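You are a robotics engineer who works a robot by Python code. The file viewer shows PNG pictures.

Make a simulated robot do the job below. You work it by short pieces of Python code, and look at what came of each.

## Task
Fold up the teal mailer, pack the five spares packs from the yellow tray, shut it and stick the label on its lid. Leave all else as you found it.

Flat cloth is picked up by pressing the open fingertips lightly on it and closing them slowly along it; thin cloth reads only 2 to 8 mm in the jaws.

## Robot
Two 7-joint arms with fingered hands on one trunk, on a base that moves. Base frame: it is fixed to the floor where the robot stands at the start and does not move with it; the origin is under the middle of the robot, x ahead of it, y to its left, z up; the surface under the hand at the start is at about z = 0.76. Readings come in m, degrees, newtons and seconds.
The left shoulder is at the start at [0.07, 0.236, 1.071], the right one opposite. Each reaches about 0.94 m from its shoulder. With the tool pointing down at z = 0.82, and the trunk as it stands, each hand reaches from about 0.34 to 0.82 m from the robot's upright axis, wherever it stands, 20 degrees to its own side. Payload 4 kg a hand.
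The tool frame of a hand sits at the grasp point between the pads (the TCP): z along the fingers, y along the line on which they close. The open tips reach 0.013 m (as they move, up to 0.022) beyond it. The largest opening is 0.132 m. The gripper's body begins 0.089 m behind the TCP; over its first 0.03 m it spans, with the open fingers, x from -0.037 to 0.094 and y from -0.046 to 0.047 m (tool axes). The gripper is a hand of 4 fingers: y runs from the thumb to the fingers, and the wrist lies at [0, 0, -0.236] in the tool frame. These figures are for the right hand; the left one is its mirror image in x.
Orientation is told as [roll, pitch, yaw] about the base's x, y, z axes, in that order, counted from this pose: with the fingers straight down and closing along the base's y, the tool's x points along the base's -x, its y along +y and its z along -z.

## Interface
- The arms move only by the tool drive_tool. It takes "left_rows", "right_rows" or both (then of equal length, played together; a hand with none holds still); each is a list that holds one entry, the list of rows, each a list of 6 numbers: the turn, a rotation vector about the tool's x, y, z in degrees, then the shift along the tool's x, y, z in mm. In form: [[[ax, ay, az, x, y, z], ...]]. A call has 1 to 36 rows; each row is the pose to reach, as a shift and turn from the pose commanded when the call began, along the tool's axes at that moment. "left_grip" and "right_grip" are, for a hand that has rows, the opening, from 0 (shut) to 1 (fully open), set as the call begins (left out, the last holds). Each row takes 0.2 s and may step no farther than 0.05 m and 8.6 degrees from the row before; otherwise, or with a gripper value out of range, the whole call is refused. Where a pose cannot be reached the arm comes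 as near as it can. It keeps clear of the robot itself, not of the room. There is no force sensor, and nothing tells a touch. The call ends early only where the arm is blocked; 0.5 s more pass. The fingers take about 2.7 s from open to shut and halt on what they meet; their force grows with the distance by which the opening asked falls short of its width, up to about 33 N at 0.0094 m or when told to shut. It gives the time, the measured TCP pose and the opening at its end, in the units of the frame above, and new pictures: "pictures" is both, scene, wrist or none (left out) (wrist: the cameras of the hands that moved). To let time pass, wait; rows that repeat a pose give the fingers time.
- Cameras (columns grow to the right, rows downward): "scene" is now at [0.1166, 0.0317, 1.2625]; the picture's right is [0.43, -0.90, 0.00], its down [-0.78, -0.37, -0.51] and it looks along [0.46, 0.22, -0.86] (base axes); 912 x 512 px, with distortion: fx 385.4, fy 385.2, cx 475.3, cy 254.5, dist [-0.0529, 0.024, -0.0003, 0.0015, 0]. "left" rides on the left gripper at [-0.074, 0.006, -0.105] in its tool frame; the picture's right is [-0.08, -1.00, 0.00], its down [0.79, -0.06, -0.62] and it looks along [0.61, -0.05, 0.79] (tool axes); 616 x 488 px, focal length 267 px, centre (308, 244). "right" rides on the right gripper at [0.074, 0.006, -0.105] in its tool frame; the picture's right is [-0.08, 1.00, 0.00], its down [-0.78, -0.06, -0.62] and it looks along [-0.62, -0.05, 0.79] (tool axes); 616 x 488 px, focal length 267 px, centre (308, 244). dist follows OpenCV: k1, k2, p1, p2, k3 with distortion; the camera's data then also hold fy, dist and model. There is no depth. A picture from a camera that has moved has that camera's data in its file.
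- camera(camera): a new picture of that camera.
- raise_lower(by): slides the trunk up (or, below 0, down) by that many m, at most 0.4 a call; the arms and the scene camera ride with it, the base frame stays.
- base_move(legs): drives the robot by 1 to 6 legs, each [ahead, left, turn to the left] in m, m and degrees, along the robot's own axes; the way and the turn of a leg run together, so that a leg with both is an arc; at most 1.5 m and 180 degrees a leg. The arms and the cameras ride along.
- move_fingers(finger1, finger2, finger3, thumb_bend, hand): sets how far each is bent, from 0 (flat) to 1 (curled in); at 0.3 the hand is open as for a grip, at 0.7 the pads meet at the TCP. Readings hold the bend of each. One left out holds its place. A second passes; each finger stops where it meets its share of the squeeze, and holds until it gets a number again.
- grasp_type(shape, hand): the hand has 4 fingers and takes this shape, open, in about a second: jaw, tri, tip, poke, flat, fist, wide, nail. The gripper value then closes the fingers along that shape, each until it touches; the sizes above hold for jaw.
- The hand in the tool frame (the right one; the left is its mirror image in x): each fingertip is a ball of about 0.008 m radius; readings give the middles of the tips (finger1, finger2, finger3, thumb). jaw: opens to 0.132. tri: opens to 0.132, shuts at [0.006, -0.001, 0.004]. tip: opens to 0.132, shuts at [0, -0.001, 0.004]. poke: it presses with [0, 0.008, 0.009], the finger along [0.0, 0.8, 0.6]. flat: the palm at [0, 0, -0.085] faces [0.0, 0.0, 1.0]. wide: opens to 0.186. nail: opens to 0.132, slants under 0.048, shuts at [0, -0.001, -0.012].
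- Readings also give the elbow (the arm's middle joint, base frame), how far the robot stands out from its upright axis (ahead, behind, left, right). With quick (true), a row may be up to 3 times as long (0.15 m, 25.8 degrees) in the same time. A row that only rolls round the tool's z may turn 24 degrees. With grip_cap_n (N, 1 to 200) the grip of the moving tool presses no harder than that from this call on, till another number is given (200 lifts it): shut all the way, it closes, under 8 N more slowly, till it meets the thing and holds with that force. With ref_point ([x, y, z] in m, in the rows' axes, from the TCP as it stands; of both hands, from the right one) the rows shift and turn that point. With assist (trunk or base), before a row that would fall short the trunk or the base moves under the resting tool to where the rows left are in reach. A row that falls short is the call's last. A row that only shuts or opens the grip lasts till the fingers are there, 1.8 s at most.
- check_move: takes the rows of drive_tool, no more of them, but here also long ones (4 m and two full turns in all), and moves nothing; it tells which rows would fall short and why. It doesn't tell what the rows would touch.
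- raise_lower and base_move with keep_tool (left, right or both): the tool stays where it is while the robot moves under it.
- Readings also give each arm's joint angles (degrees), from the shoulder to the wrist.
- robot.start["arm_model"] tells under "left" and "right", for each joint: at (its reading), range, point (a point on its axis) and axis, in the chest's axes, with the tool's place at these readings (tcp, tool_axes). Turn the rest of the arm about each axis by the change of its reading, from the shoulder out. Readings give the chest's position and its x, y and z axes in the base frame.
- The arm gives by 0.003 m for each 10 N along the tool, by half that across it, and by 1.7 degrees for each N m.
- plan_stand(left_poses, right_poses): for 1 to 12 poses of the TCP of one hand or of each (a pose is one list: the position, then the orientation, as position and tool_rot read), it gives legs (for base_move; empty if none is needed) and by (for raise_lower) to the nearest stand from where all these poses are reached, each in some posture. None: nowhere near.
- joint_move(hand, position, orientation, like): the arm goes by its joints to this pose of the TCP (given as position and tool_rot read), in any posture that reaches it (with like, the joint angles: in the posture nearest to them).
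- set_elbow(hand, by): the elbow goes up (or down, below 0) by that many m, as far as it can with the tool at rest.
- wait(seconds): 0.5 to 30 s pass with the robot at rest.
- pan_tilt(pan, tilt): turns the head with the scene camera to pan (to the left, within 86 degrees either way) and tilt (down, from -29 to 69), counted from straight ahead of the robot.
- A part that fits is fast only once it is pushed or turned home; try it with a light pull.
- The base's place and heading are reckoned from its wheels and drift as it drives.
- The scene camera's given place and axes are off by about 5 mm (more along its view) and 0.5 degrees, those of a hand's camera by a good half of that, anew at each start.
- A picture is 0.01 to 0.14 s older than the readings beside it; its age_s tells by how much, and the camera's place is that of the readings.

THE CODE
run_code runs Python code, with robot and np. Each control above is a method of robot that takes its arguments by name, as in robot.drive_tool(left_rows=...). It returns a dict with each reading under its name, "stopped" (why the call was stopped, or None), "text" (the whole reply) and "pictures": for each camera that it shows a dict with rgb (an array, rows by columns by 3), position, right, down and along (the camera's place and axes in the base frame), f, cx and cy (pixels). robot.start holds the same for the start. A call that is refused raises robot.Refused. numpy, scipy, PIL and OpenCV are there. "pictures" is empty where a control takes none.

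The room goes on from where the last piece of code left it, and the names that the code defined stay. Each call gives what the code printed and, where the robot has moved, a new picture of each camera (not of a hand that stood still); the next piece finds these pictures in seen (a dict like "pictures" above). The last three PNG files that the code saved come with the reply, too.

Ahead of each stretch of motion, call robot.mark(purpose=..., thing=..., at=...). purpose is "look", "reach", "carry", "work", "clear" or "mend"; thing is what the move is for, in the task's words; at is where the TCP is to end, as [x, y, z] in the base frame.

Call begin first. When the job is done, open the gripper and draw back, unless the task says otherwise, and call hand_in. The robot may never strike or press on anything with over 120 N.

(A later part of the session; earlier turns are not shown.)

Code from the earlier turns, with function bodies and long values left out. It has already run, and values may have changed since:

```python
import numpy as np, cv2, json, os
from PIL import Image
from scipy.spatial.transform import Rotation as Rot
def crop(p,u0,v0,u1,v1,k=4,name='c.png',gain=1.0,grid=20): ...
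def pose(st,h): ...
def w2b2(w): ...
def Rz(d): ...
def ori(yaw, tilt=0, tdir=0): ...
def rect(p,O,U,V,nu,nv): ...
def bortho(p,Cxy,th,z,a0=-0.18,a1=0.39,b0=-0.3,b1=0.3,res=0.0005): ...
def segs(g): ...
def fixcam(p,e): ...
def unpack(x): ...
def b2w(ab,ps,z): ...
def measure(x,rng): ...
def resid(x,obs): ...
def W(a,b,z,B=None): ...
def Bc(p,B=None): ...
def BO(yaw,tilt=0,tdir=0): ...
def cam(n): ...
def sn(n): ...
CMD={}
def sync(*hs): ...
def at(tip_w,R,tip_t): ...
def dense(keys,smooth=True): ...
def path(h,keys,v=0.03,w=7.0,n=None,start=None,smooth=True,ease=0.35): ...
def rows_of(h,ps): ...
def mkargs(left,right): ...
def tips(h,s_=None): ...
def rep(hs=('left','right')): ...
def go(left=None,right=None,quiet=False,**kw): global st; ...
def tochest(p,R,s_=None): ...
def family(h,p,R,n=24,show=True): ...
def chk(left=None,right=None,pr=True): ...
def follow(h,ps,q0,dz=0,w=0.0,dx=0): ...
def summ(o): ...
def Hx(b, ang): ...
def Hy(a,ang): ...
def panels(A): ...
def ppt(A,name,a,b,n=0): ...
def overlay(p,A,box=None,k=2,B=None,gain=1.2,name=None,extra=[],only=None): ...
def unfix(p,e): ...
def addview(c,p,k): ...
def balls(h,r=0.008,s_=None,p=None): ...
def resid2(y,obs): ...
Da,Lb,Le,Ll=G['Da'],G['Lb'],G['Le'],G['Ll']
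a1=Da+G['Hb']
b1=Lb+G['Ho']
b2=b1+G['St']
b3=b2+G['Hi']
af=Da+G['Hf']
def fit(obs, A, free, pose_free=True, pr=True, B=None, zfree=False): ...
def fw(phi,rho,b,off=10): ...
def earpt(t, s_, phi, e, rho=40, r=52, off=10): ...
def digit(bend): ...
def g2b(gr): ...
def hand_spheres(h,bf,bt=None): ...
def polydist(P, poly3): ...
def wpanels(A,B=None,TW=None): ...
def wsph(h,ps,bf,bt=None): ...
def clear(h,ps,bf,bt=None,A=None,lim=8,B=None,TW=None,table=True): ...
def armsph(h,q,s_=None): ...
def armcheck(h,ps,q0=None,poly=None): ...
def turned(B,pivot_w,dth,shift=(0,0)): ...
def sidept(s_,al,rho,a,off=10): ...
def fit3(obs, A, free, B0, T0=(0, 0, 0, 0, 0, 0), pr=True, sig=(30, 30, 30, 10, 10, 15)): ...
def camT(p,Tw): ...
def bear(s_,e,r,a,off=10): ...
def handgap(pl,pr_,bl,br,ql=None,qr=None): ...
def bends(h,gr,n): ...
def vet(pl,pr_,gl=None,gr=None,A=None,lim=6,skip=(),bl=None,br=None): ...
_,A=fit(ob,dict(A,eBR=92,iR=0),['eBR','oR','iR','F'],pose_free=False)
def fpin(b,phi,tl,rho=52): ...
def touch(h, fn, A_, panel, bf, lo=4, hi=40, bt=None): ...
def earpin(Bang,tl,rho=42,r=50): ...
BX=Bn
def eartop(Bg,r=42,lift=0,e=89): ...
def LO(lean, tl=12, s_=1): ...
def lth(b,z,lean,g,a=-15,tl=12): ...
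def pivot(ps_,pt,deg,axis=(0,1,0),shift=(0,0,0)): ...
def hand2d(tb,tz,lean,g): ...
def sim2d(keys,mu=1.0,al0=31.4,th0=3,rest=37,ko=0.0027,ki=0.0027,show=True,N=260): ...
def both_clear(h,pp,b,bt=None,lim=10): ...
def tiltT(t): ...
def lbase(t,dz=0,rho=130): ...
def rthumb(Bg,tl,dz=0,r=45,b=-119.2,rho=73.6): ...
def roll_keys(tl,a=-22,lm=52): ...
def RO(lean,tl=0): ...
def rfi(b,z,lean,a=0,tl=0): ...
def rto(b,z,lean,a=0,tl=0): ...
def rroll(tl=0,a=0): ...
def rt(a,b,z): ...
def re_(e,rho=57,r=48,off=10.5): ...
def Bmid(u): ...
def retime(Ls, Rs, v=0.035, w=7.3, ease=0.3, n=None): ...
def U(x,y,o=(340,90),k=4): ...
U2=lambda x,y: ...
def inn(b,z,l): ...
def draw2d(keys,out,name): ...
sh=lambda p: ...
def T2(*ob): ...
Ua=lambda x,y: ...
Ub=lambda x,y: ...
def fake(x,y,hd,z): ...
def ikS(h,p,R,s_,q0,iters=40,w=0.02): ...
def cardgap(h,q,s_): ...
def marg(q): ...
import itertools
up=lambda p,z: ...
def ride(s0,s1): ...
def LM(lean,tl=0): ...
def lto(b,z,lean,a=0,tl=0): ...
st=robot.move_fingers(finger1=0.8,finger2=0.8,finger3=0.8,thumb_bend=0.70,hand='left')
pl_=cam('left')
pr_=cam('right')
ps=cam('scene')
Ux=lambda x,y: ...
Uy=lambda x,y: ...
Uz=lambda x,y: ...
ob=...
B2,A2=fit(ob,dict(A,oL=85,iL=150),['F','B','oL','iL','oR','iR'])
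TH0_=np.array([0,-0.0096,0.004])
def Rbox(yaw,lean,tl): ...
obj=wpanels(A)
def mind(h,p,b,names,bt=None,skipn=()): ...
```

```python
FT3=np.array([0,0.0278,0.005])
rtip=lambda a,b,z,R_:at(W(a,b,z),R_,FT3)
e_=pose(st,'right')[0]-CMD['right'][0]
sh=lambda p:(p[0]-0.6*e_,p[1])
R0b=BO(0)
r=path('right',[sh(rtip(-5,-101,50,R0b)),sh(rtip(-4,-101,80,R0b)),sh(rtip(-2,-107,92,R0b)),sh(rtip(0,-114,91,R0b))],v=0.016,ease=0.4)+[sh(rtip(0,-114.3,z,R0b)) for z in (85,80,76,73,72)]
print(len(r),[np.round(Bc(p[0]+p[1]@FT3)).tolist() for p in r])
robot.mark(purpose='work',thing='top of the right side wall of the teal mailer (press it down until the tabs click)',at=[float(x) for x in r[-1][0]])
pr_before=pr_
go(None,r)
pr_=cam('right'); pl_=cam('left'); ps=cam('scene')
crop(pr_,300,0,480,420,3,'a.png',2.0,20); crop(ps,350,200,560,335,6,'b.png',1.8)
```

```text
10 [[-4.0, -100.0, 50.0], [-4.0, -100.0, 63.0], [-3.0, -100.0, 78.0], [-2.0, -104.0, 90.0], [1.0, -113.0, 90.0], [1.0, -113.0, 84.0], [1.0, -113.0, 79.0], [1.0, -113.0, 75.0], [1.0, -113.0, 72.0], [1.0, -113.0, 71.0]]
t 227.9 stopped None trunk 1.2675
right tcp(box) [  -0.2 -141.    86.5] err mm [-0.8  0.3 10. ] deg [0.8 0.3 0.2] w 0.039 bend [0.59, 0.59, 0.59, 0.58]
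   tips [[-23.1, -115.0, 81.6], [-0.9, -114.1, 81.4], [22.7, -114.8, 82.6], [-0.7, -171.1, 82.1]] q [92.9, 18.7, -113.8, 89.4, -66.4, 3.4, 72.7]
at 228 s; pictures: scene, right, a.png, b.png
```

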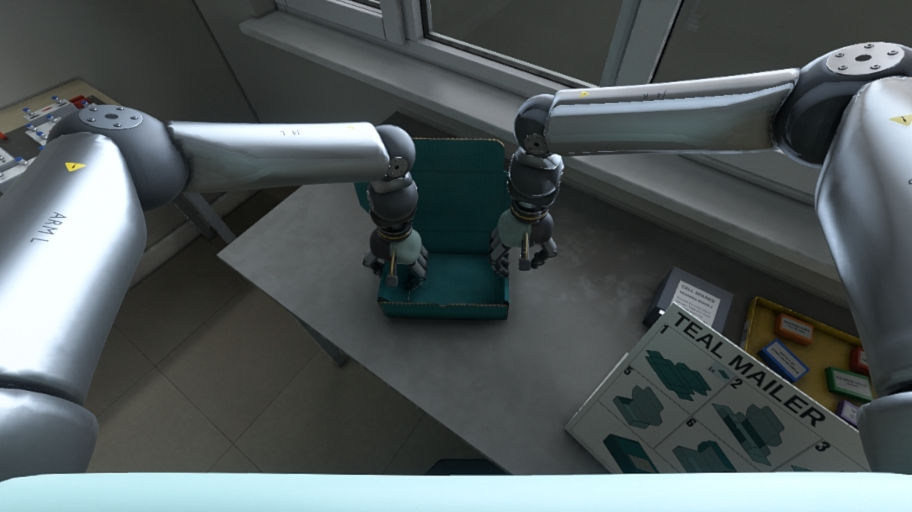

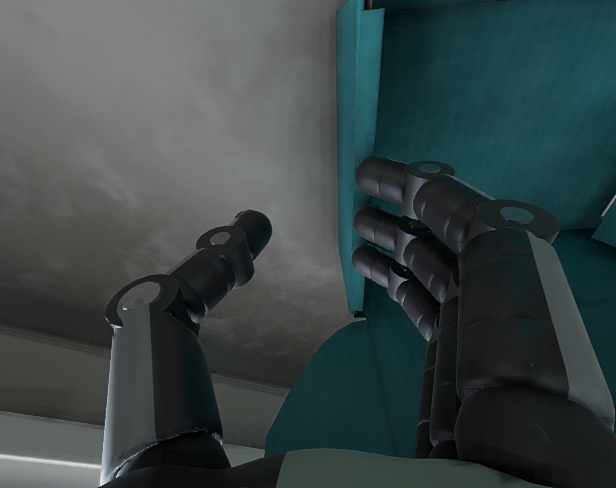

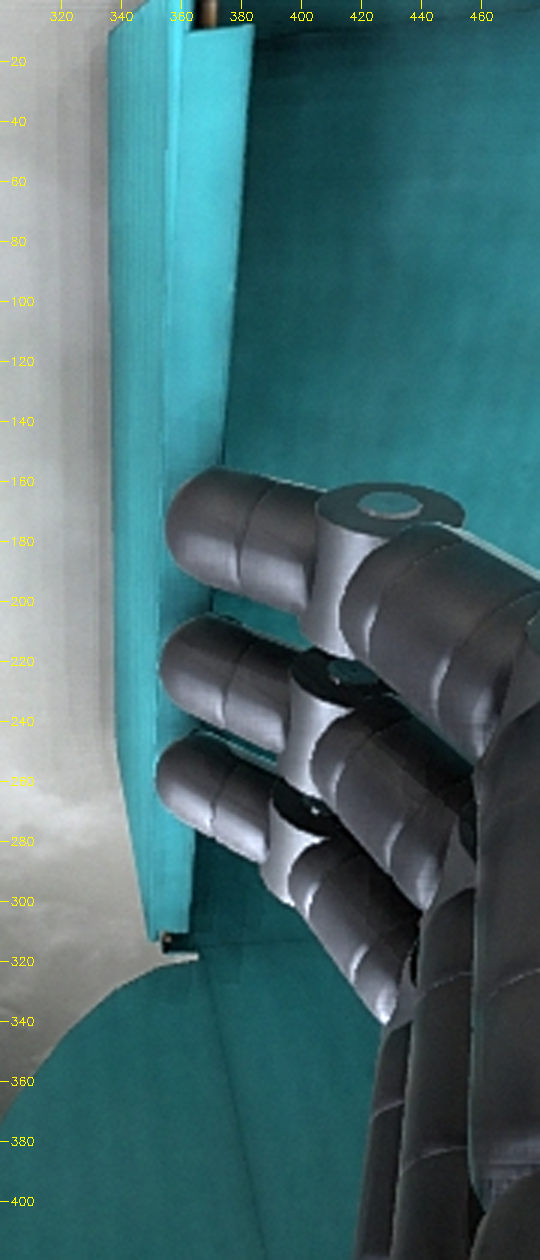

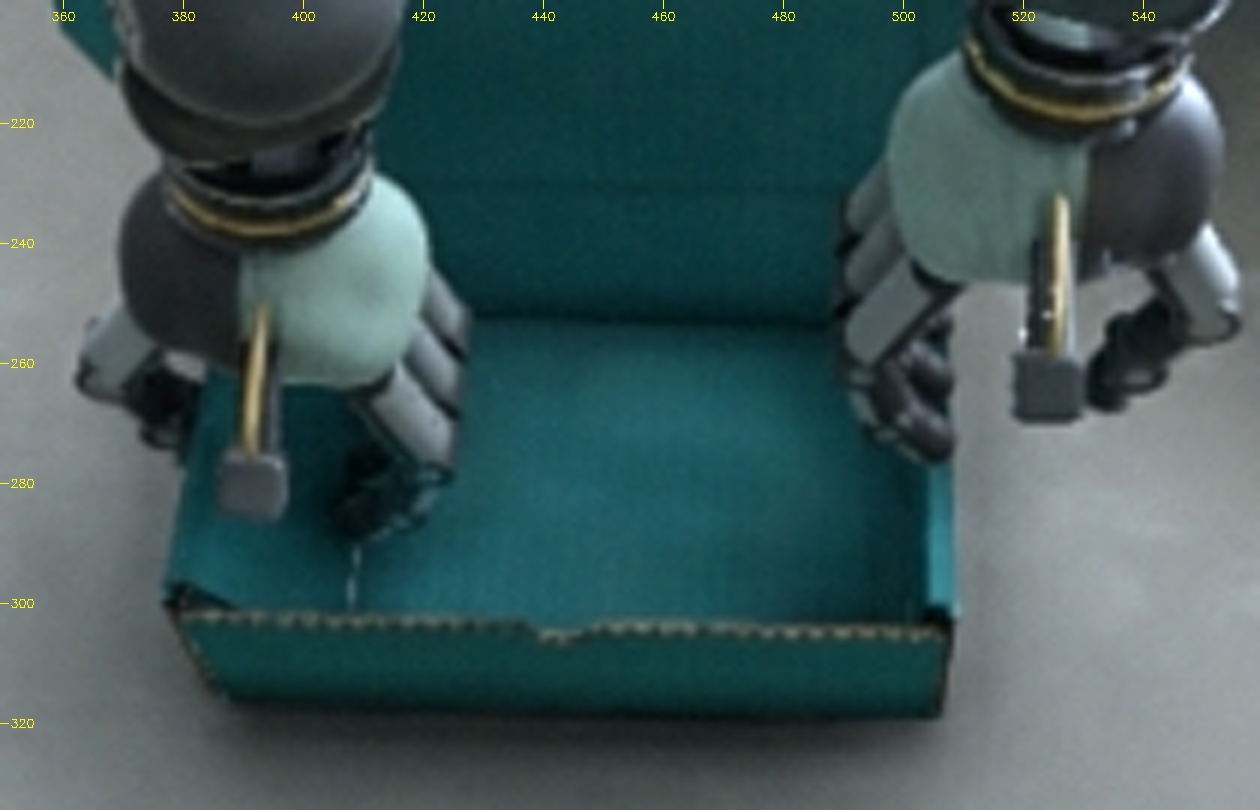

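```python
for aL_,leL,tlL in ((-25,10,15),(-32,10,15),(-38,10,10),(-38,15,15)):
    pL=(W(aL_,119,33),LM(leL,tlL)); rr=[]
    for aR_,yaw,le,tl in itertools.product((25,32,40,46),(-10,-5,0,5),(25,32,40,48),(0,5,10)):
        R_=Rbox(yaw,le,tl); pR=at(W(aR_,114.5,83),R_,FT3)
        g_=handgap(pL,pR,0.69,0.58)
        if g_[0]<3: continue
        c=mind('right',pR,0.58,['lid','wL','B','tuck']); c2=mind('right',pR,0.58,['oL','iL'],skipn=('f1.2','f2.2','f3.2'))
        rr.append((min(g_[0],c[0],c2[0]+6),aR_,yaw,le,tl,g_,c,c2))
    rr.sort(key=lambda x:-x[0]); print('L',aL_,leL,tlL,mind('left',pL,0.69,['F','base','wL','lid']),mind('left',pL,0.69,['oL','iL'],skipn=('th.2','f1.2','f2.2','f3.2')))
    for x in rr[:5]: print('   ',x)
```

```text
L -25 10 15 (13, 'F', np.str_('f1.0')) (7, 'iL', np.str_('f1.1'))
    (13, 40, -10, 32, 10, (13, 'f3.0', 'f1.0'), (13, 'lid', np.str_('aux')), (21, 'iL', np.str_('f1.1')))
    (12, 40, -10, 25, 10, (12, 'palm', 'f1.0'), (15, 'wL', np.str_('f3.2')), (20, 'oL', np.str_('f1.1')))
    (11, 40, -5, 25, 10, (11, 'palm', 'f1.0'), (14, 'lid', np.str_('aux')), (19, 'oL', np.str_('f1.1')))
    (11, 40, -5, 32, 10, (11, 'f3.0', 'f1.0'), (11, 'lid', np.str_('aux')), (20, 'iL', np.str_('f1.1')))
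    (10, 32, -10, 32, 5, (10, 'f3.0', 'f1.1'), (11, 'lid', np.str_('aux')), (23, 'iL', np.str_('f3.1')))
L -32 10 15 (7, 'F', np.str_('f1.0')) (7, 'iL', np.str_('f1.1'))
    (15, 40, -10, 25, 10, (18, 'palm', 'f1.0'), (15, 'wL', np.str_('f3.2')), (20, 'oL', np.str_('f1.1')))
    (14, 40, -5, 25, 10, (18, 'palm', 'f1.0'), (14, 'lid', np.str_('aux')), (19, 'oL', np.str_('f1.1')))
    (13, 32, -10, 25, 5, (16, 'palm', 'f1.0'), (13, 'lid', np.str_('aux')), (22, 'oL', np.str_('f1.1')))
    (13, 40, -10, 32, 10, (20, 'f3.0', 'f1.0'), (13, 'lid', np.str_('aux')), (21, 'iL', np.str_('f1.1')))
    (12, 32, -10, 32, 10, (12, 'f3.0', 'f1.0'), (21, 'lid', np.str_('aux')), (21, 'iL', np.str_('f1.1')))
L -38 10 10 (6, 'F', np.str_('f1.1')) (7, 'iL', np.str_('f1.1'))
    (15, 40, -10, 25, 10, (15, 'palm', 'f1.0'), (15, 'wL', np.str_('f3.2')), (20, 'oL', np.str_('f1.1')))
    (14, 40, -5, 25, 10, (14, 'palm', 'f1.0'), (14, 'lid', np.str_('aux')), (19, 'oL', np.str_('f1.1')))
    (13, 40, -10, 32, 10, (17, 'palm', 'f1.0'), (13, 'lid', np.str_('aux')), (21, 'iL', np.str_('f1.1')))
    (12, 32, -10, 25, 5, (12, 'palm', 'f1.0'), (13, 'lid', np.str_('aux')), (22, 'oL', np.str_('f1.1')))
    (12, 40, 0, 25, 10, (13, 'palm', 'f1.0'), (12, 'lid', np.str_('aux')), (19, 'iL', np.str_('f1.1')))
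L -38 15 15 (2, 'F', np.str_('f1.0')) (6, 'iL', np.str_('f1.1'))
    (18, 32, -10, 25, 10, (18, 'f3.0', 'f1.0'), (23, 'wL', np.str_('f3.2')), (20, 'oL', np.str_('f1.1')))
    (18, 32, -10, 32, 10, (18, 'f3.0', 'f1.1'), (21, 'lid', np.str_('aux')), (21, 'iL', np.str_('f1.1')))
    (17, 32, -10, 40, 10, (17, 'f3.0', 'f1.1'), (17, 'lid', np.str_('aux')), (21, 'iL', np.str_('f1.1')))
    (16, 25, -10, 25, 5, (16, 'f3.0', 'f1.1'), (20, 'lid', np.str_('aux')), (22, 'oL', np.str_('f1.1')))
    (16, 32, -5, 25, 10, (16, 'f3.0', 'f1.0'), (22, 'lid', np.str_('aux')), (19, 'oL', np.str_('f1.1')))
at 228 s; pictures: none, as the robot has not moved
```

```python
for aL_,leL,tlL in ((-6,10,25),(-6,12,30),(-10,12,30),(-10,5,30),(-10,8,35)):
    pL=(W(aL_,119,34),LM(leL,tlL)); rr=[]
    for aR_,yaw,le,tl in itertools.product((36,40,44,48),(-10,-5,0,5),(20,25,32,40),(5,10,14)):
        R_=Rbox(yaw,le,tl); pR=at(W(aR_,114.5,83),R_,FT3)
        g_=handgap(pL,pR,0.69,0.58)
        if g_[0]<3: continue
        c=mind('right',pR,0.58,['lid','wL','B','tuck']); c2=mind('right',pR,0.58,['oL','iL'],skipn=('f1.2','f2.2','f3.2'))
        rr.append((min(g_[0],c[0],c2[0]+6),aR_,yaw,le,tl,g_,c,c2))
    rr.sort(key=lambda x:-x[0]); print('L',aL_,leL,tlL,mind('left',pL,0.69,['F','base','wL','lid']),mind('left',pL,0.69,['oL','iL'],skipn=('th.2','f1.2','f2.2','f3.2')))
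    print('    ',summ(follow('left',path('left',[pL]),st['left_joint angles'])))
    for x in rr[:4]: print('   ',x)
```

```text
L -6 10 25 (13, 'base', np.str_('f1.2')) (7, 'iL', np.str_('f2.1'))
     err 0.000 margins [ 85.  48.  34.  34.  14.  85. 110.] end [  80.   48. -113.  110.  -37.  -30.   44.]
    (12, 40, -10, 25, 10, (12, 'palm', 'f1.0'), (15, 'wL', np.str_('f3.2')), (20, 'oL', np.str_('f1.1')))
    (12, 44, -10, 20, 10, (12, 'palm', 'cam'), (12, 'lid', np.str_('f3.2')), (20, 'oL', np.str_('f1.1')))
    (12, 44, -10, 25, 10, (15, 'palm', 'f1.0'), (12, 'lid', np.str_('f3.2')), (20, 'oL', np.str_('f1.1')))
    (12, 44, -5, 20, 10, (13, 'palm', 'f1.0'), (12, 'lid', np.str_('f3.2')), (19, 'oL', np.str_('f1.1')))
L -6 12 30 (12, 'base', np.str_('f1.2')) (6, 'iL', np.str_('f1.0'))
     err 0.000 margins [ 85.  48.  32.  32.  14.  82. 110.] end [  78.   51. -115.  112.  -27.  -33.   37.]
    (14, 40, -10, 20, 10, (14, 'f3.1', 'f1.2'), (16, 'lid', np.str_('f3.2')), (20, 'oL', np.str_('f1.1')))
    (14, 40, -10, 20, 14, (14, 'f3.1', 'f1.2'), (16, 'lid', np.str_('f3.2')), (18, 'oL', np.str_('f1.1')))
    (14, 40, -10, 25, 10, (14, 'f3.1', 'f1.2'), (15, 'wL', np.str_('f3.2')), (20, 'oL', np.str_('f1.1')))
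    (14, 40, -10, 25, 14, (14, 'f3.1', 'f1.2'), (16, 'lid', np.str_('f3.2')), (19, 'oL', np.str_('f1.1')))
L -10 12 30 (12, 'F', np.str_('f1.0')) (6, 'iL', np.str_('f1.0'))
     err 0.000 margins [ 85.  48.  32.  31.  14.  81. 110.] end [  78.   51. -115.  113.  -27.  -34.   37.]
    (16, 40, -10, 20, 10, (16, 'f3.1', 'f1.2'), (16, 'lid', np.str_('f3.2')), (20, 'oL', np.str_('f1.1')))
    (16, 40, -10, 20, 14, (16, 'f3.2', 'f1.2'), (16, 'lid', np.str_('f3.2')), (18, 'oL', np.str_('f1.1')))
    (16, 40, -10, 25, 14, (16, 'f3.2', 'f1.2'), (16, 'lid', np.str_('f3.2')), (19, 'oL', np.str_('f1.1')))
    (16, 40, -10, 32, 14, (16, 'f3.1', 'f1.2'), (16, 'lid', np.str_('f3.2')), (19, 'iL', np.str_('f1.1')))
L -10 5 30 (11, 'F', np.str_('f1.0')) (9, 'iL', np.str_('f1.1'))
     err 0.000 margins [ 85.  48.  30.  31.  14.  74. 108.] end [  80.   46. -117.  113.  -36.  -41.   48.]
    (17, 36, -10, 32, 10, (17, 'f3.1', 'f1.2'), (17, 'lid', np.str_('aux')), (21, 'iL', np.str_('f1.1')))
    (16, 40, -10, 32, 14, (18, 'f3.2', 'f1.2'), (16, 'lid', np.str_('f3.2')), (19, 'iL', np.str_('f1.1')))
    (16, 40, -10, 40, 14, (17, 'f3.0', 'f1.1'), (16, 'lid', np.str_('f3.2')), (19, 'iL', np.str_('f1.1')))
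    (16, 40, -5, 32, 14, (16, 'f3.2', 'f1.2'), (16, 'lid', np.str_('f3.2')), (18, 'iL', np.str_('f1.1')))
L -10 8 35 (4, 'F', np.str_('f1.0')) (8, 'iL', np.str_('f1.0'))
     err 0.000 margins [ 85.  48.  28.  29.  14.  72. 109.] end [  78.   50. -119.  115.  -22.  -43.   36.]
    (17, 36, -10, 32, 10, (17, 'f3.2', 'f1.2'), (17, 'lid', np.str_('aux')), (21, 'iL', np.str_('f1.1')))
    (16, 36, -10, 25, 10, (16, 'f3.2', 'f1.2'), (19, 'wL', np.str_('f3.2')), (20, 'oL', np.str_('f1.1')))
    (16, 36, -10, 32, 14, (16, 'f3.2', 'f1.2'), (20, 'lid', np.str_('f3.2')), (19, 'iL', np.str_('f1.1')))
    (16, 36, -10, 40, 14, (16, 'f3.2', 'f1.2'), (20, 'lid', np.str_('f3.2')), (19, 'iL', np.str_('f1.1')))
at 228 s; pictures: none, as the robot has not moved
```

```python
e_=pose(st,'left')[0]-CMD['left'][0]
pL=(W(-8,120,34)-0.8*e_,LM(8,27))
l=path('left',[pL],v=0.01,w=5.5,ease=0.6); print(len(l))
t=chk(l,None)
robot.mark(purpose='mend',thing='left inner wall of the teal mailer (press it out against the ears again)',at=[float(x) for x in pL[0]])
go(l,None,left_grip=0.0,grip_cap_n=200)
st=robot.move_fingers(finger1=0.76,finger2=0.76,finger3=0.76,thumb_bend=0.74,hand='left'); rep()
pl_=cam('left'); pr_=cam('right'); ps=cam('scene'); crop(pl_,120,0,470,488,2,'b.png',2.0,50); crop(ps,340,190,560,335,6,'a.png',1.8)
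```

```text
8
CHECK 8 0 every row is in reach
t 230.0 stopped None trunk 1.2713
left tcp(box) [ -8.  119.2  35. ] err mm [ 1.2 -2.5  1. ] deg [0.1 0.1 0.1] w 0.0191 bend [0.66, 0.66, 0.66, 0.66]
   tips [[-27.4, 102.5, 23.3], [-6.9, 103.7, 33.5], [14.0, 104.2, 44.1], [-7.4, 131.8, 34.0]] q [79.7, 47.1, -114.9, 110.8, -36.2, -34.4, 45.4]
t 231.3 stopped None trunk 1.2713
left tcp(box) [ -7.8 118.5  35.5] err mm [ 1.4 -3.2  1.5] deg [0.3 0.  0.3] w 0.0162 bend [0.69, 0.69, 0.7, 0.69]
   tips [[-27.7, 108.8, 22.7], [-7.0, 107.8, 33.0], [13.3, 108.6, 44.1], [-5.3, 128.8, 31.2]] q [79.7, 47.0, -114.8, 110.8, -36.5, -34.4, 45.6]
right tcp(box) [   0.6 -142.6   88.1] err mm [-0.  -1.3 11.6] deg [0.9 0.1 0.3] w 0.0401 bend [0.58, 0.58, 0.58, 0.58]
   tips [[-22.4, -114.7, 83.8], [1.0, -114.5, 84.0], [23.4, -114.0, 84.0], [0.1, -172.6, 83.6]] q [92.7, 18.9, -114.0, 89.4, -66.1, 3.1, 72.5]
at 231 s; pictures: scene, left, b.png, a.png
```

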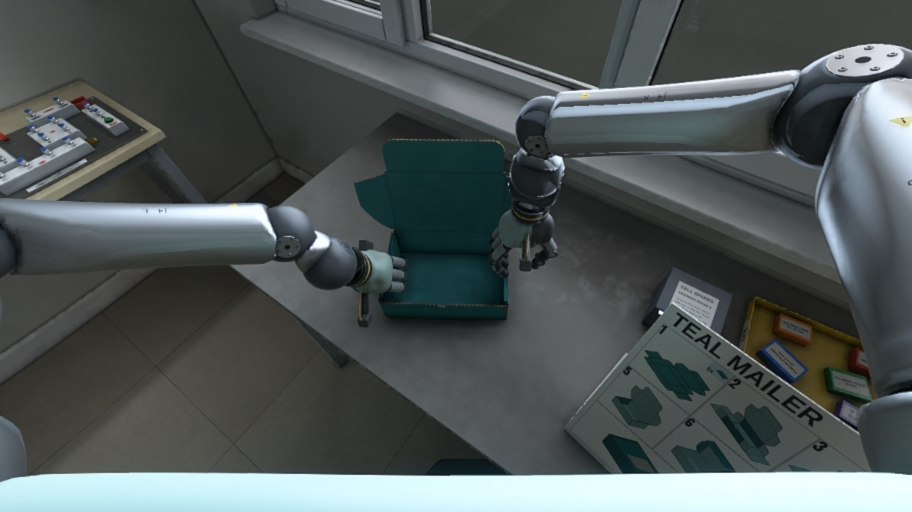

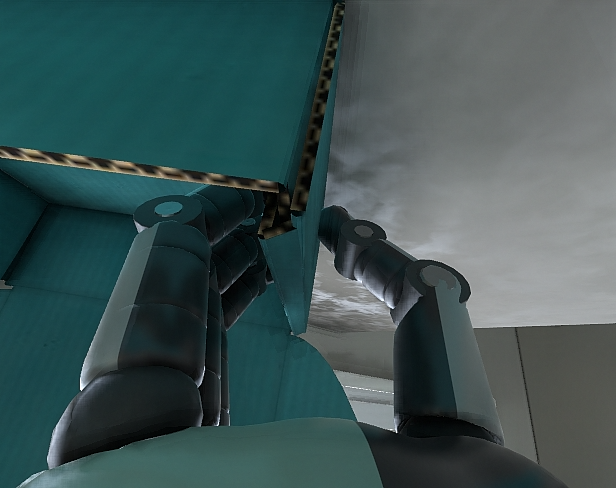

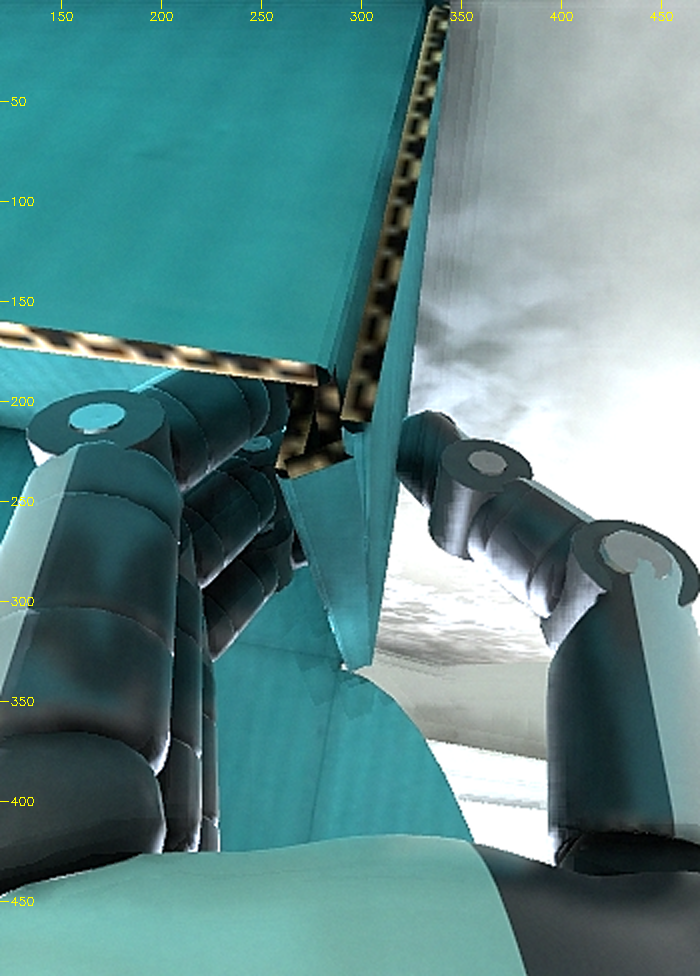

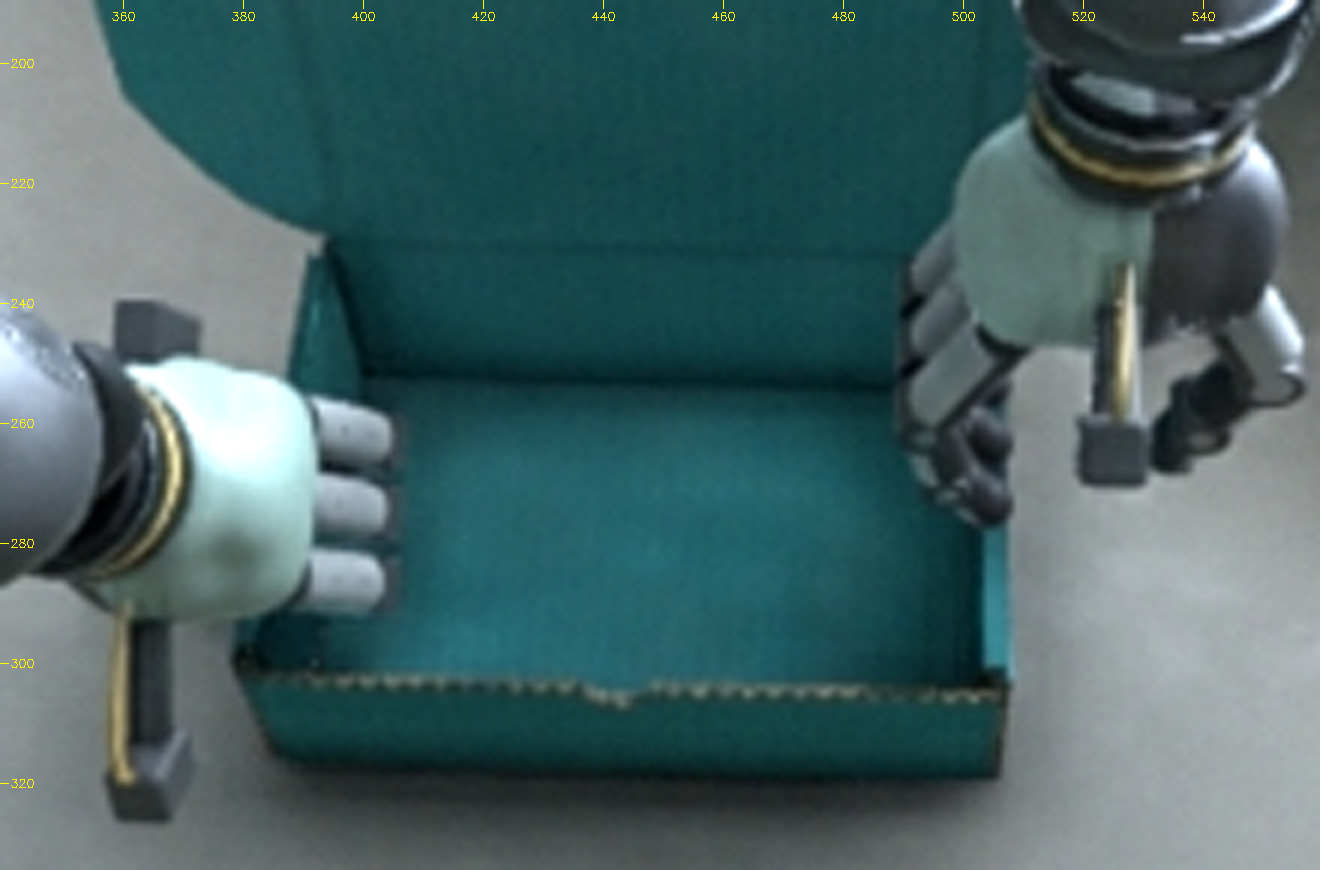

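```python
pl_before=pl_
Rp_=Rbox(-7,28,9)
kR=[rtip(0,-113,92,BO(0)),rtip(6,-60,102,Rbox(-1,3,2)),rtip(22,30,104,Rbox(-4,17,6)),rtip(38,100,99,Rbox(-7,27,9)),rtip(41,115.5,93,Rp_)]
r=path('right',kR,v=0.04,w=5,ease=0.7)+[rtip(41,115.5,z,Rp_) for z in (86,81,77,74,73)]
print(len(r))
t=vet(None,r,A=A,lim=6,br=0.58,bl=0.69)
```

```text
15
right err 0.000 margins [ 76.  29.  33.  55.  17. 111.  95.] end [  80.    6. -107.   72.  -41.   -2.   72.] arm-obstacle mm 124
   right 0 {'iR': ('f2.2', 4.4)}
   right 10 {'oL': ('f1.2', 2.2), 'iL': ('f1.2', 3.3)}
   right 11 {'eBL': ('f2.2', 2.1), 'oL': ('f1.2', -2.5), 'iL': ('f1.2', -0.7)}
   right 12 {'eBL': ('f2.2', -1.8), 'oL': ('f1.2', -5.6), 'iL': ('f2.2', -3.6)}
   right 13 {'eBL': ('f2.2', -4.5), 'oL': ('f1.2', -6.1), 'iL': ('f3.2', -5.5)}
   right 14 {'eBL': ('f2.2', -5.3), 'oL': ('f1.2', -6.1), 'iL': ('f3.2', -6.4)}
hand gap (5, 'f3.0', 'f1.2', 7)
CHECK 0 15 every row is in reach
at 231 s; pictures: scene
```

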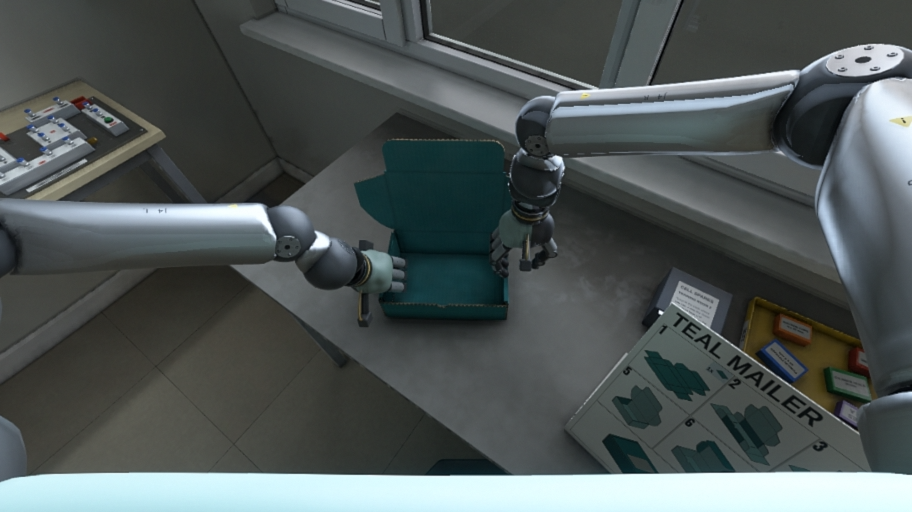

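```python
kR=[rtip(0,-113,93,BO(0)),rtip(9,-60,102,Rbox(-1,3,3)),rtip(33,25,104,Rbox(-5,17,9)),rtip(43,85,100,Rbox(-7,26,10)),rtip(42,115.5,93,Rp_)]
r=path('right',kR,v=0.04,w=5,ease=0.7)+[rtip(42,115.5,z,Rp_) for z in (86,81,77,74,73)]
ok=True
for i,p in enumerate(r[:10]):
    c=clear('right',p,0.58,A=A,lim=9); g_=handgap(pose(st,'left'),p,0.69,0.58); print(i,c,g_)
    if g_[0]<9 or any(v[1]<4 for k,v in c.items() if k in('lid','wL','tuck','B')): ok=False
if ok:
    robot.mark(purpose='work',thing='top of the left side wall of the teal mailer (press it down until the tabs click)',at=[float(x) for x in r[-1][0]])
    go(None,r); rep(['left'])
    pl_=cam('left'); pr_=cam('right'); ps=cam('scene')
    Image.fromarray(np.hstack([crop(pl_before,220,140,350,350,4,None,1.8),crop(pl_,220,140,350,350,4,None,1.8)])).save('a.png'); crop(ps,340,190,560,335,6,'b.png',1.8)
```

```text
0 {'eFR': ('f1.2', 8.3), 'eBR': ('f3.2', 8.3), 'oR': ('f1.2', 5.3), 'iR': ('f1.2', 2.9)} (159, 'f3.0', 'f2.0')
1 {} (152, 'f3.0', 'f1.1')
2 {} (125, 'f3.0', 'f1.1')
3 {} (99, 'f3.0', 'f1.1')
4 {} (77, 'f3.0', 'f1.1')
5 {} (55, 'f3.0', 'f1.2')
6 {} (34, 'f3.0', 'f1.2')
7 {} (16, 'f3.0', 'f1.2')
8 {} (10, 'f3.1', 'f1.2')
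9 {} (15, 'f3.1', 'f1.2')
t 235.0 stopped None trunk 1.271
right tcp(box) [39.8 91.6 72.7] err mm [-0.1  2.9  8.7] deg [1.4 0.5 0.1] w 0.0414 bend [0.54, 0.58, 0.58, 0.58]
   tips [[18.9, 125.4, 83.4], [42.3, 118.0, 82.9], [64.1, 116.3, 83.4], [38.3, 67.6, 54.2]] q [79.9, 6.3, -106.0, 73.1, -40.3, -1.3, 72.8]
t 235.0 stopped None trunk 1.271
left tcp(box) [ -7.3 121.6  35.6] err mm [ 1.8 -0.   1.6] deg [0.4 0.  0.5] w 0.017 bend [0.71, 0.71, 0.71, 0.69]
   tips [[-27.2, 112.0, 25.4], [-7.1, 112.9, 35.1], [13.4, 114.3, 45.6], [-4.7, 134.7, 31.4]] q [80.5, 47.0, -115.9, 110.8, -36.1, -34.3, 46.0]
at 235 s; pictures: scene, right, left, a.png, b.png
```

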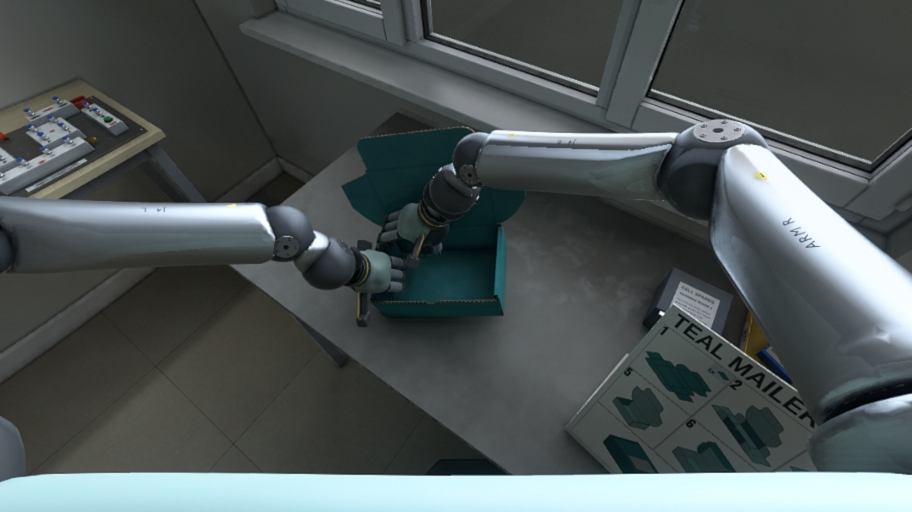

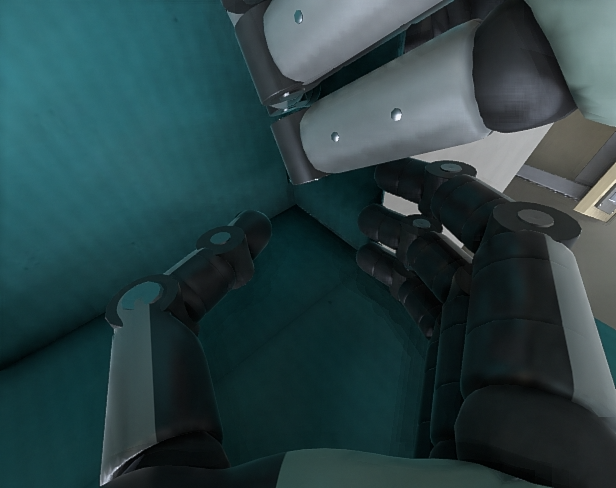

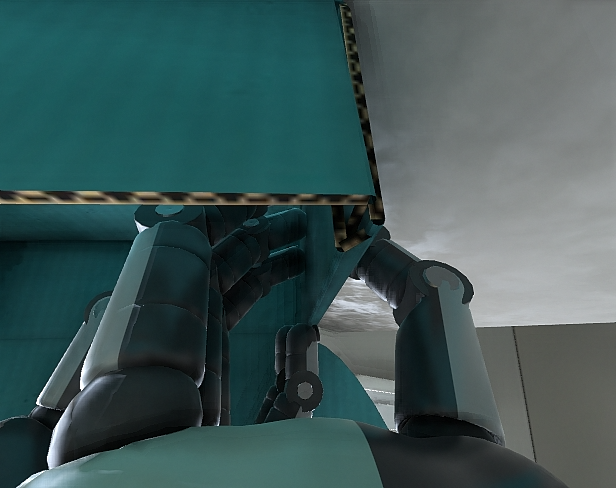

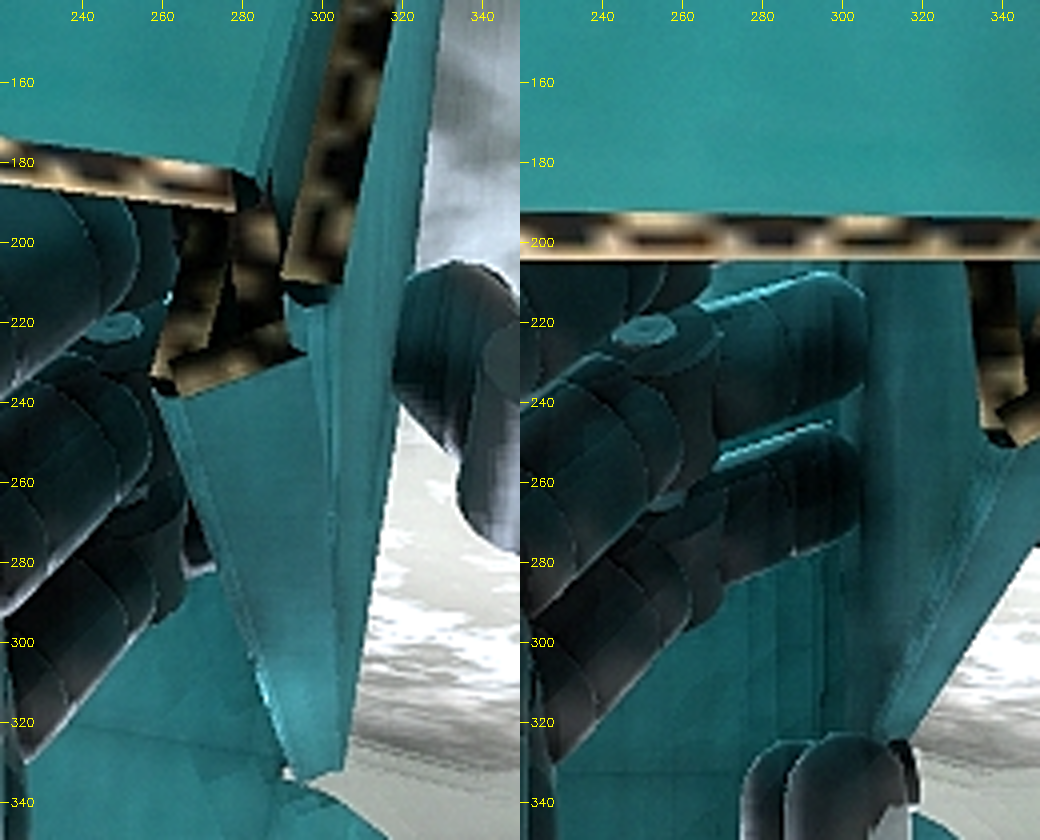

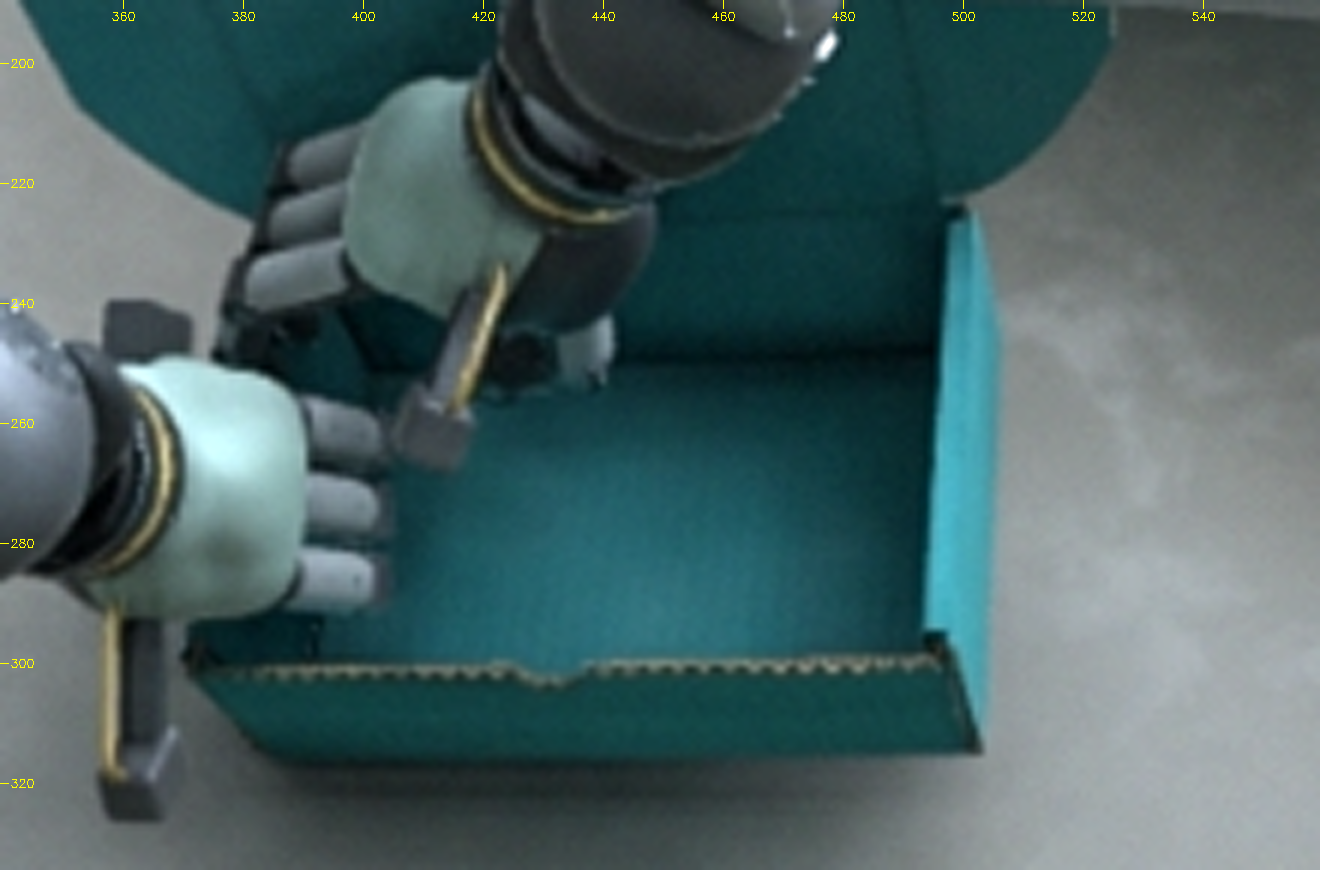

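```python
Ux=lambda x,y:U(x,y,(340,190),6)
ob=[(ps,'F',(-af,Le),Ux(196,670)),(ps,'F',(-af,-Le),Ux(942,658)),(ps,'base',(-Da-1.5,-Lb-1,-1),Ux(981,752)),(ps,'base',((-Da-1.5,-100,-1),(-Da-1.5,100,-1)),Ux(320,762)),
(ps,'base',((Da-1.5,-100,1.5),(Da-1.5,100,1.5)),Ux(660,359)),(ps,'base',((Da-1.5,-100,1.5),(Da-1.5,100,1.5)),Ux(900,355)),(ps,'oR',(Da+1,-b1),Ux(966,208)),
(pl_,'F',((-af,60),(-af,110)),(20,197)),(pl_,'F',((-af,60),(-af,110)),(340,199)),(pl_,'oL',(-Da-1,b1),(377,219)),(pl_,'oL',(-Da-1,Lb),(345,4)),(pl_,'oL',(Da+1,b1),(315,325))]
TW,An,v6=fit3(ob,A,['F'],BX,sig=(30,30,30,20,20,15))
Ti=np.linalg.inv(TW)
for h in ('left','right'): print(h,np.round([Bc(Ti[:3,:3]@t+Ti[:3,3]) for t in tips(h)],1).tolist())
overlay(camT(pl_,TW),An,(250,0,450,400),3,name='a.png',gain=1.6,only=['oL','iL','F','base'])
crop(pl_,290,170,410,340,6,'b.png',1.8)
ob0=[(pl_before,'F',((-af,60),(-af,110)),(20,154)),(pl_before,'F',((-af,60),(-af,110)),(260,184)),(pl_before,'oL',(-Da-1,b1),(298,208)),(pl_before,'oL',(-Da-1,Lb),(339,4)),(pl_before,'oL',(Da+1,b1),(304,332))]
TW0,An0,v0=fit3(ob0,A,['F'],BX,sig=(3,10,3,5,1,1))
```

```text
pose [ -0.3   4.6  17.4 -10.3   1.   -2.6] {'F': 84.4} res [-2.4 -2.  -2.9 -2.  -1.6 -1.1  1.9  0.1  1.2 -0.8  0.2 -0.6  0.3 -0.1  0.1  0.1 -0.4 -1.6  0. ]
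left [[-32.0, 103.1, 26.2], [-12.2, 103.0, 36.4], [8.1, 103.4, 47.6], [-10.7, 125.2, 36.8]]
right [[12.4, 107.8, 86.9], [36.1, 101.6, 85.6], [58.0, 100.7, 86.5], [34.9, 57.0, 48.4]]
pose [ 3.5  1.9 -0.2 -0.1 -0.6  0.2] {'F': 85.1} res [-0.3  0.2  0.1  0.1 -0.2 -0.1 -0.  -0. ]
at 235 s; pictures: a.png, b.png
```

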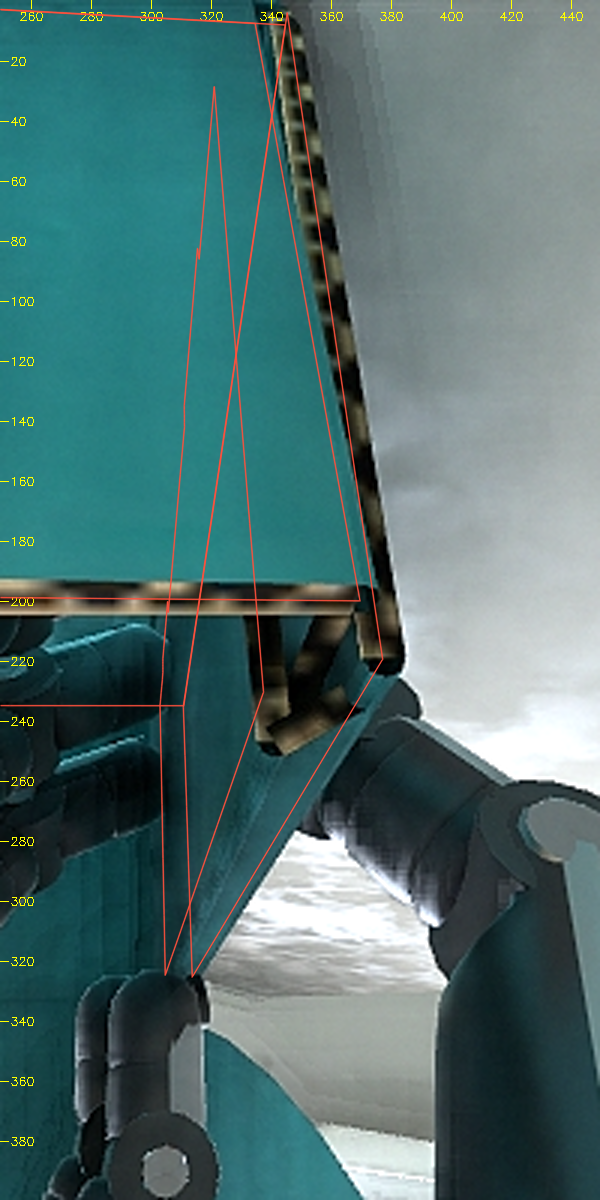

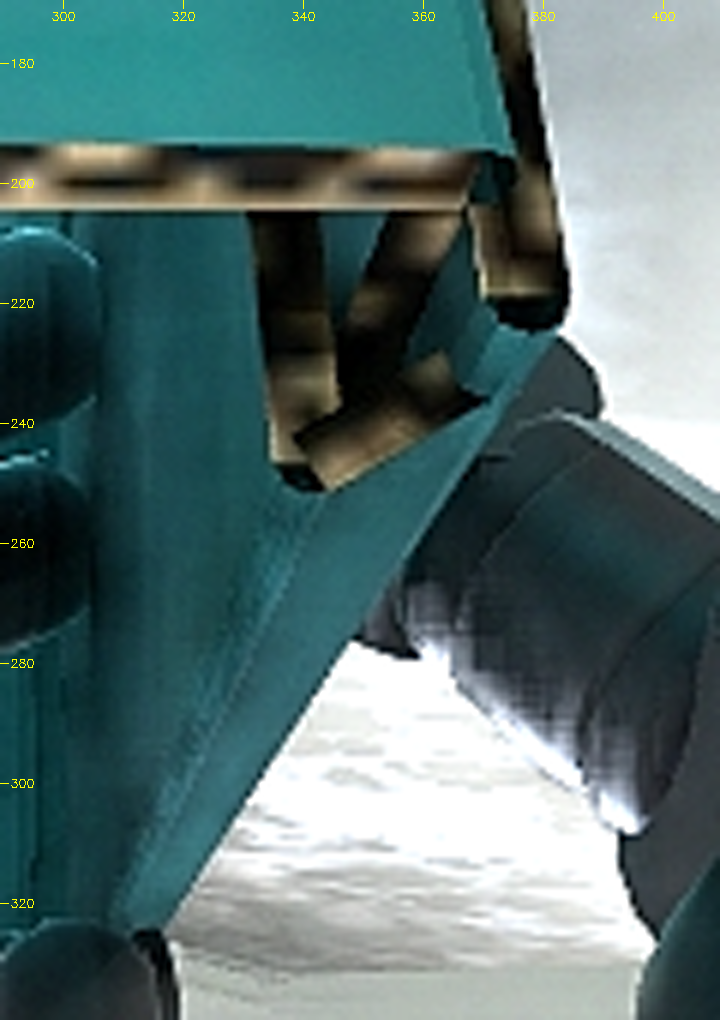

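```python
Bs=dict(BX,c=W(3,4,0)[:2]); obj=wpanels(A,B=Bs)
for aL_,leL,tlL in ((-7.5,-2,27),(-7.5,-2,31),(-7.5,0,31)):
    pL=(W(aL_,120,35),LM(leL,tlL)); rr=[]
    for aR_,yaw,le,tl in itertools.product((36,40,44,48),(-6,-3,0),(20,25,32,40),(3,6,9)):
        R_=Rbox(yaw,le,tl); pR=at(W(aR_,122,83),R_,FT3)
        g_=handgap(pL,pR,0.69,0.58)
        if g_[0]<0: continue
        c=mind('right',pR,0.58,['lid','wL','B','tuck'])
        rr.append((min(g_[0],c[0]),aR_,yaw,le,tl,g_,c))
    rr.sort(key=lambda x:-x[0]); print('L',aL_,leL,tlL,mind('left',pL,0.69,['F','base','wL','lid']))
    for x in rr[:8]: print('   ',x)
```

```text
L -7.5 -2 27 (12, 'base', np.str_('f1.2'))
    (10, 36, -6, 40, 9, (10, 'palm', 'f1.0'), (12, 'lid', np.str_('aux')))
    (10, 40, 0, 32, 9, (10, 'palm', 'cam'), (10, 'lid', np.str_('aux')))
    (9, 36, -3, 40, 9, (9, 'palm', 'f1.0'), (11, 'lid', np.str_('aux')))
    (9, 36, 0, 40, 9, (9, 'palm', 'f1.0'), (10, 'lid', np.str_('aux')))
    (8, 36, 0, 32, 9, (8, 'palm', 'f1.0'), (14, 'lid', np.str_('aux')))
    (8, 40, -6, 40, 9, (14, 'palm', 'f1.0'), (8, 'lid', np.str_('aux')))
    (7, 36, -6, 40, 6, (11, 'f3.1', 'th.2'), (7, 'lid', np.str_('aux')))
    (7, 36, -3, 32, 6, (7, 'palm', 'cam'), (9, 'lid', np.str_('aux')))
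L -7.5 -2 31 (10, 'F', np.str_('f1.0'))
    (12, 36, -6, 40, 9, (14, 'f3.1', 'th.2'), (12, 'lid', np.str_('aux')))
    (11, 36, -3, 40, 9, (16, 'f3.0', 'f1.0'), (11, 'lid', np.str_('aux')))
    (11, 36, 0, 32, 9, (11, 'palm', 'cam'), (14, 'lid', np.str_('aux')))
    (10, 36, 0, 40, 9, (15, 'f3.0', 'f1.0'), (10, 'lid', np.str_('aux')))
    (10, 40, 0, 32, 9, (12, 'palm', 'cam'), (10, 'lid', np.str_('aux')))
    (9, 36, -3, 32, 6, (9, 'palm', 'cam'), (9, 'lid', np.str_('aux')))
    (9, 40, -3, 32, 9, (9, 'palm', 'cam'), (11, 'lid', np.str_('aux')))
    (8, 36, -3, 32, 9, (8, 'palm', 'cam'), (15, 'lid', np.str_('aux')))
L -7.5 0 31 (10, 'F', np.str_('f1.0'))
    (14, 36, 0, 32, 9, (15, 'palm', 'cam'), (14, 'lid', np.str_('aux')))
    (12, 36, -6, 40, 9, (15, 'f3.2', 'th.2'), (12, 'lid', np.str_('aux')))
    (12, 36, -3, 32, 9, (12, 'palm', 'cam'), (15, 'lid', np.str_('aux')))
    (11, 36, -3, 40, 9, (16, 'f3.0', 'f1.0'), (11, 'lid', np.str_('aux')))
    (11, 40, -3, 32, 9, (13, 'palm', 'cam'), (11, 'lid', np.str_('aux')))
    (10, 36, -6, 32, 6, (11, 'palm', 'cam'), (10, 'lid', np.str_('aux')))
    (10, 36, 0, 40, 9, (15, 'f3.0', 'f1.0'), (10, 'lid', np.str_('aux')))
    (10, 40, -6, 32, 9, (10, 'palm', 'cam'), (12, 'lid', np.str_('aux')))
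at 235 s; pictures: none, as the robot has not moved
```

```python
Rp2=Rbox(-1,32,8.5)
r=path('right',[rtip(42,114,86,Rp_),rtip(41,116,95,Rbox(-4,30,9)),rtip(40,120,95,Rp2)],n=5,ease=0.3)
pc=np.mean(tips('left')[[1,3]],axis=0)
c0=CMD['left']; l=[pivot(c0,pc,d,(1,0,0),(0,-s_,-z)) for d,s_,z in ((1,0,0),(4,0.5,0.5),(7,1,1),(9.3,1.5,1.5),(10,2,2))]
print([handgap(a_,b_,0.69,0.58) for a_,b_ in zip(l,r)],[clear('right',p,0.58,A=A,B=Bs,lim=8) for p in r[2:]])
robot.mark(purpose='mend',thing='teal mailer (let it lie flat again and re-seat the fingertips on the left wall)',at=[float(x) for x in r[-1][0]])
go(l,r)
pl_=cam('left'); pr_=cam('right'); ps=cam('scene')
crop(pl_,200,100,420,400,4,'a.png',1.8); crop(ps,340,190,560,335,6,'b.png',1.8)
```

```text
[(14, 'f3.1', 'f1.2'), (20, 'palm', 'f1.0'), (19, 'palm', 'cam'), (16, 'palm', 'cam'), (15, 'palm', 'cam')] [{}, {}, {}]
t 236.6 stopped None trunk 1.272
left tcp(box) [ -7.3 116.8  35.2] err mm [ 1.9 -2.7  3.6] deg [ 0.3 -0.1  0.4] w 0.0165 bend [0.71, 0.71, 0.71, 0.69]
   tips [[-27.4, 111.5, 22.2], [-7.1, 108.3, 33.2], [13.4, 107.9, 43.8], [-4.7, 130.4, 33.3]] q [81.3, 38.5, -115.1, 109.5, -50.6, -41.1, 56.3]
right tcp(box) [41.4 92.3 84.9] err mm [ 0.3 -1.4  0.3] deg [-0.4  0.1 -0.1] w 0.0396 bend [0.58, 0.58, 0.58, 0.58]
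   tips [[18.8, 118.7, 91.7], [40.8, 118.5, 95.7], [62.6, 118.9, 97.4], [43.0, 68.8, 65.8]] q [81.1, 7.8, -106.0, 75.0, -38.6, 0.1, 67.3]
at 237 s; pictures: scene, right, left, a.png, b.png
```

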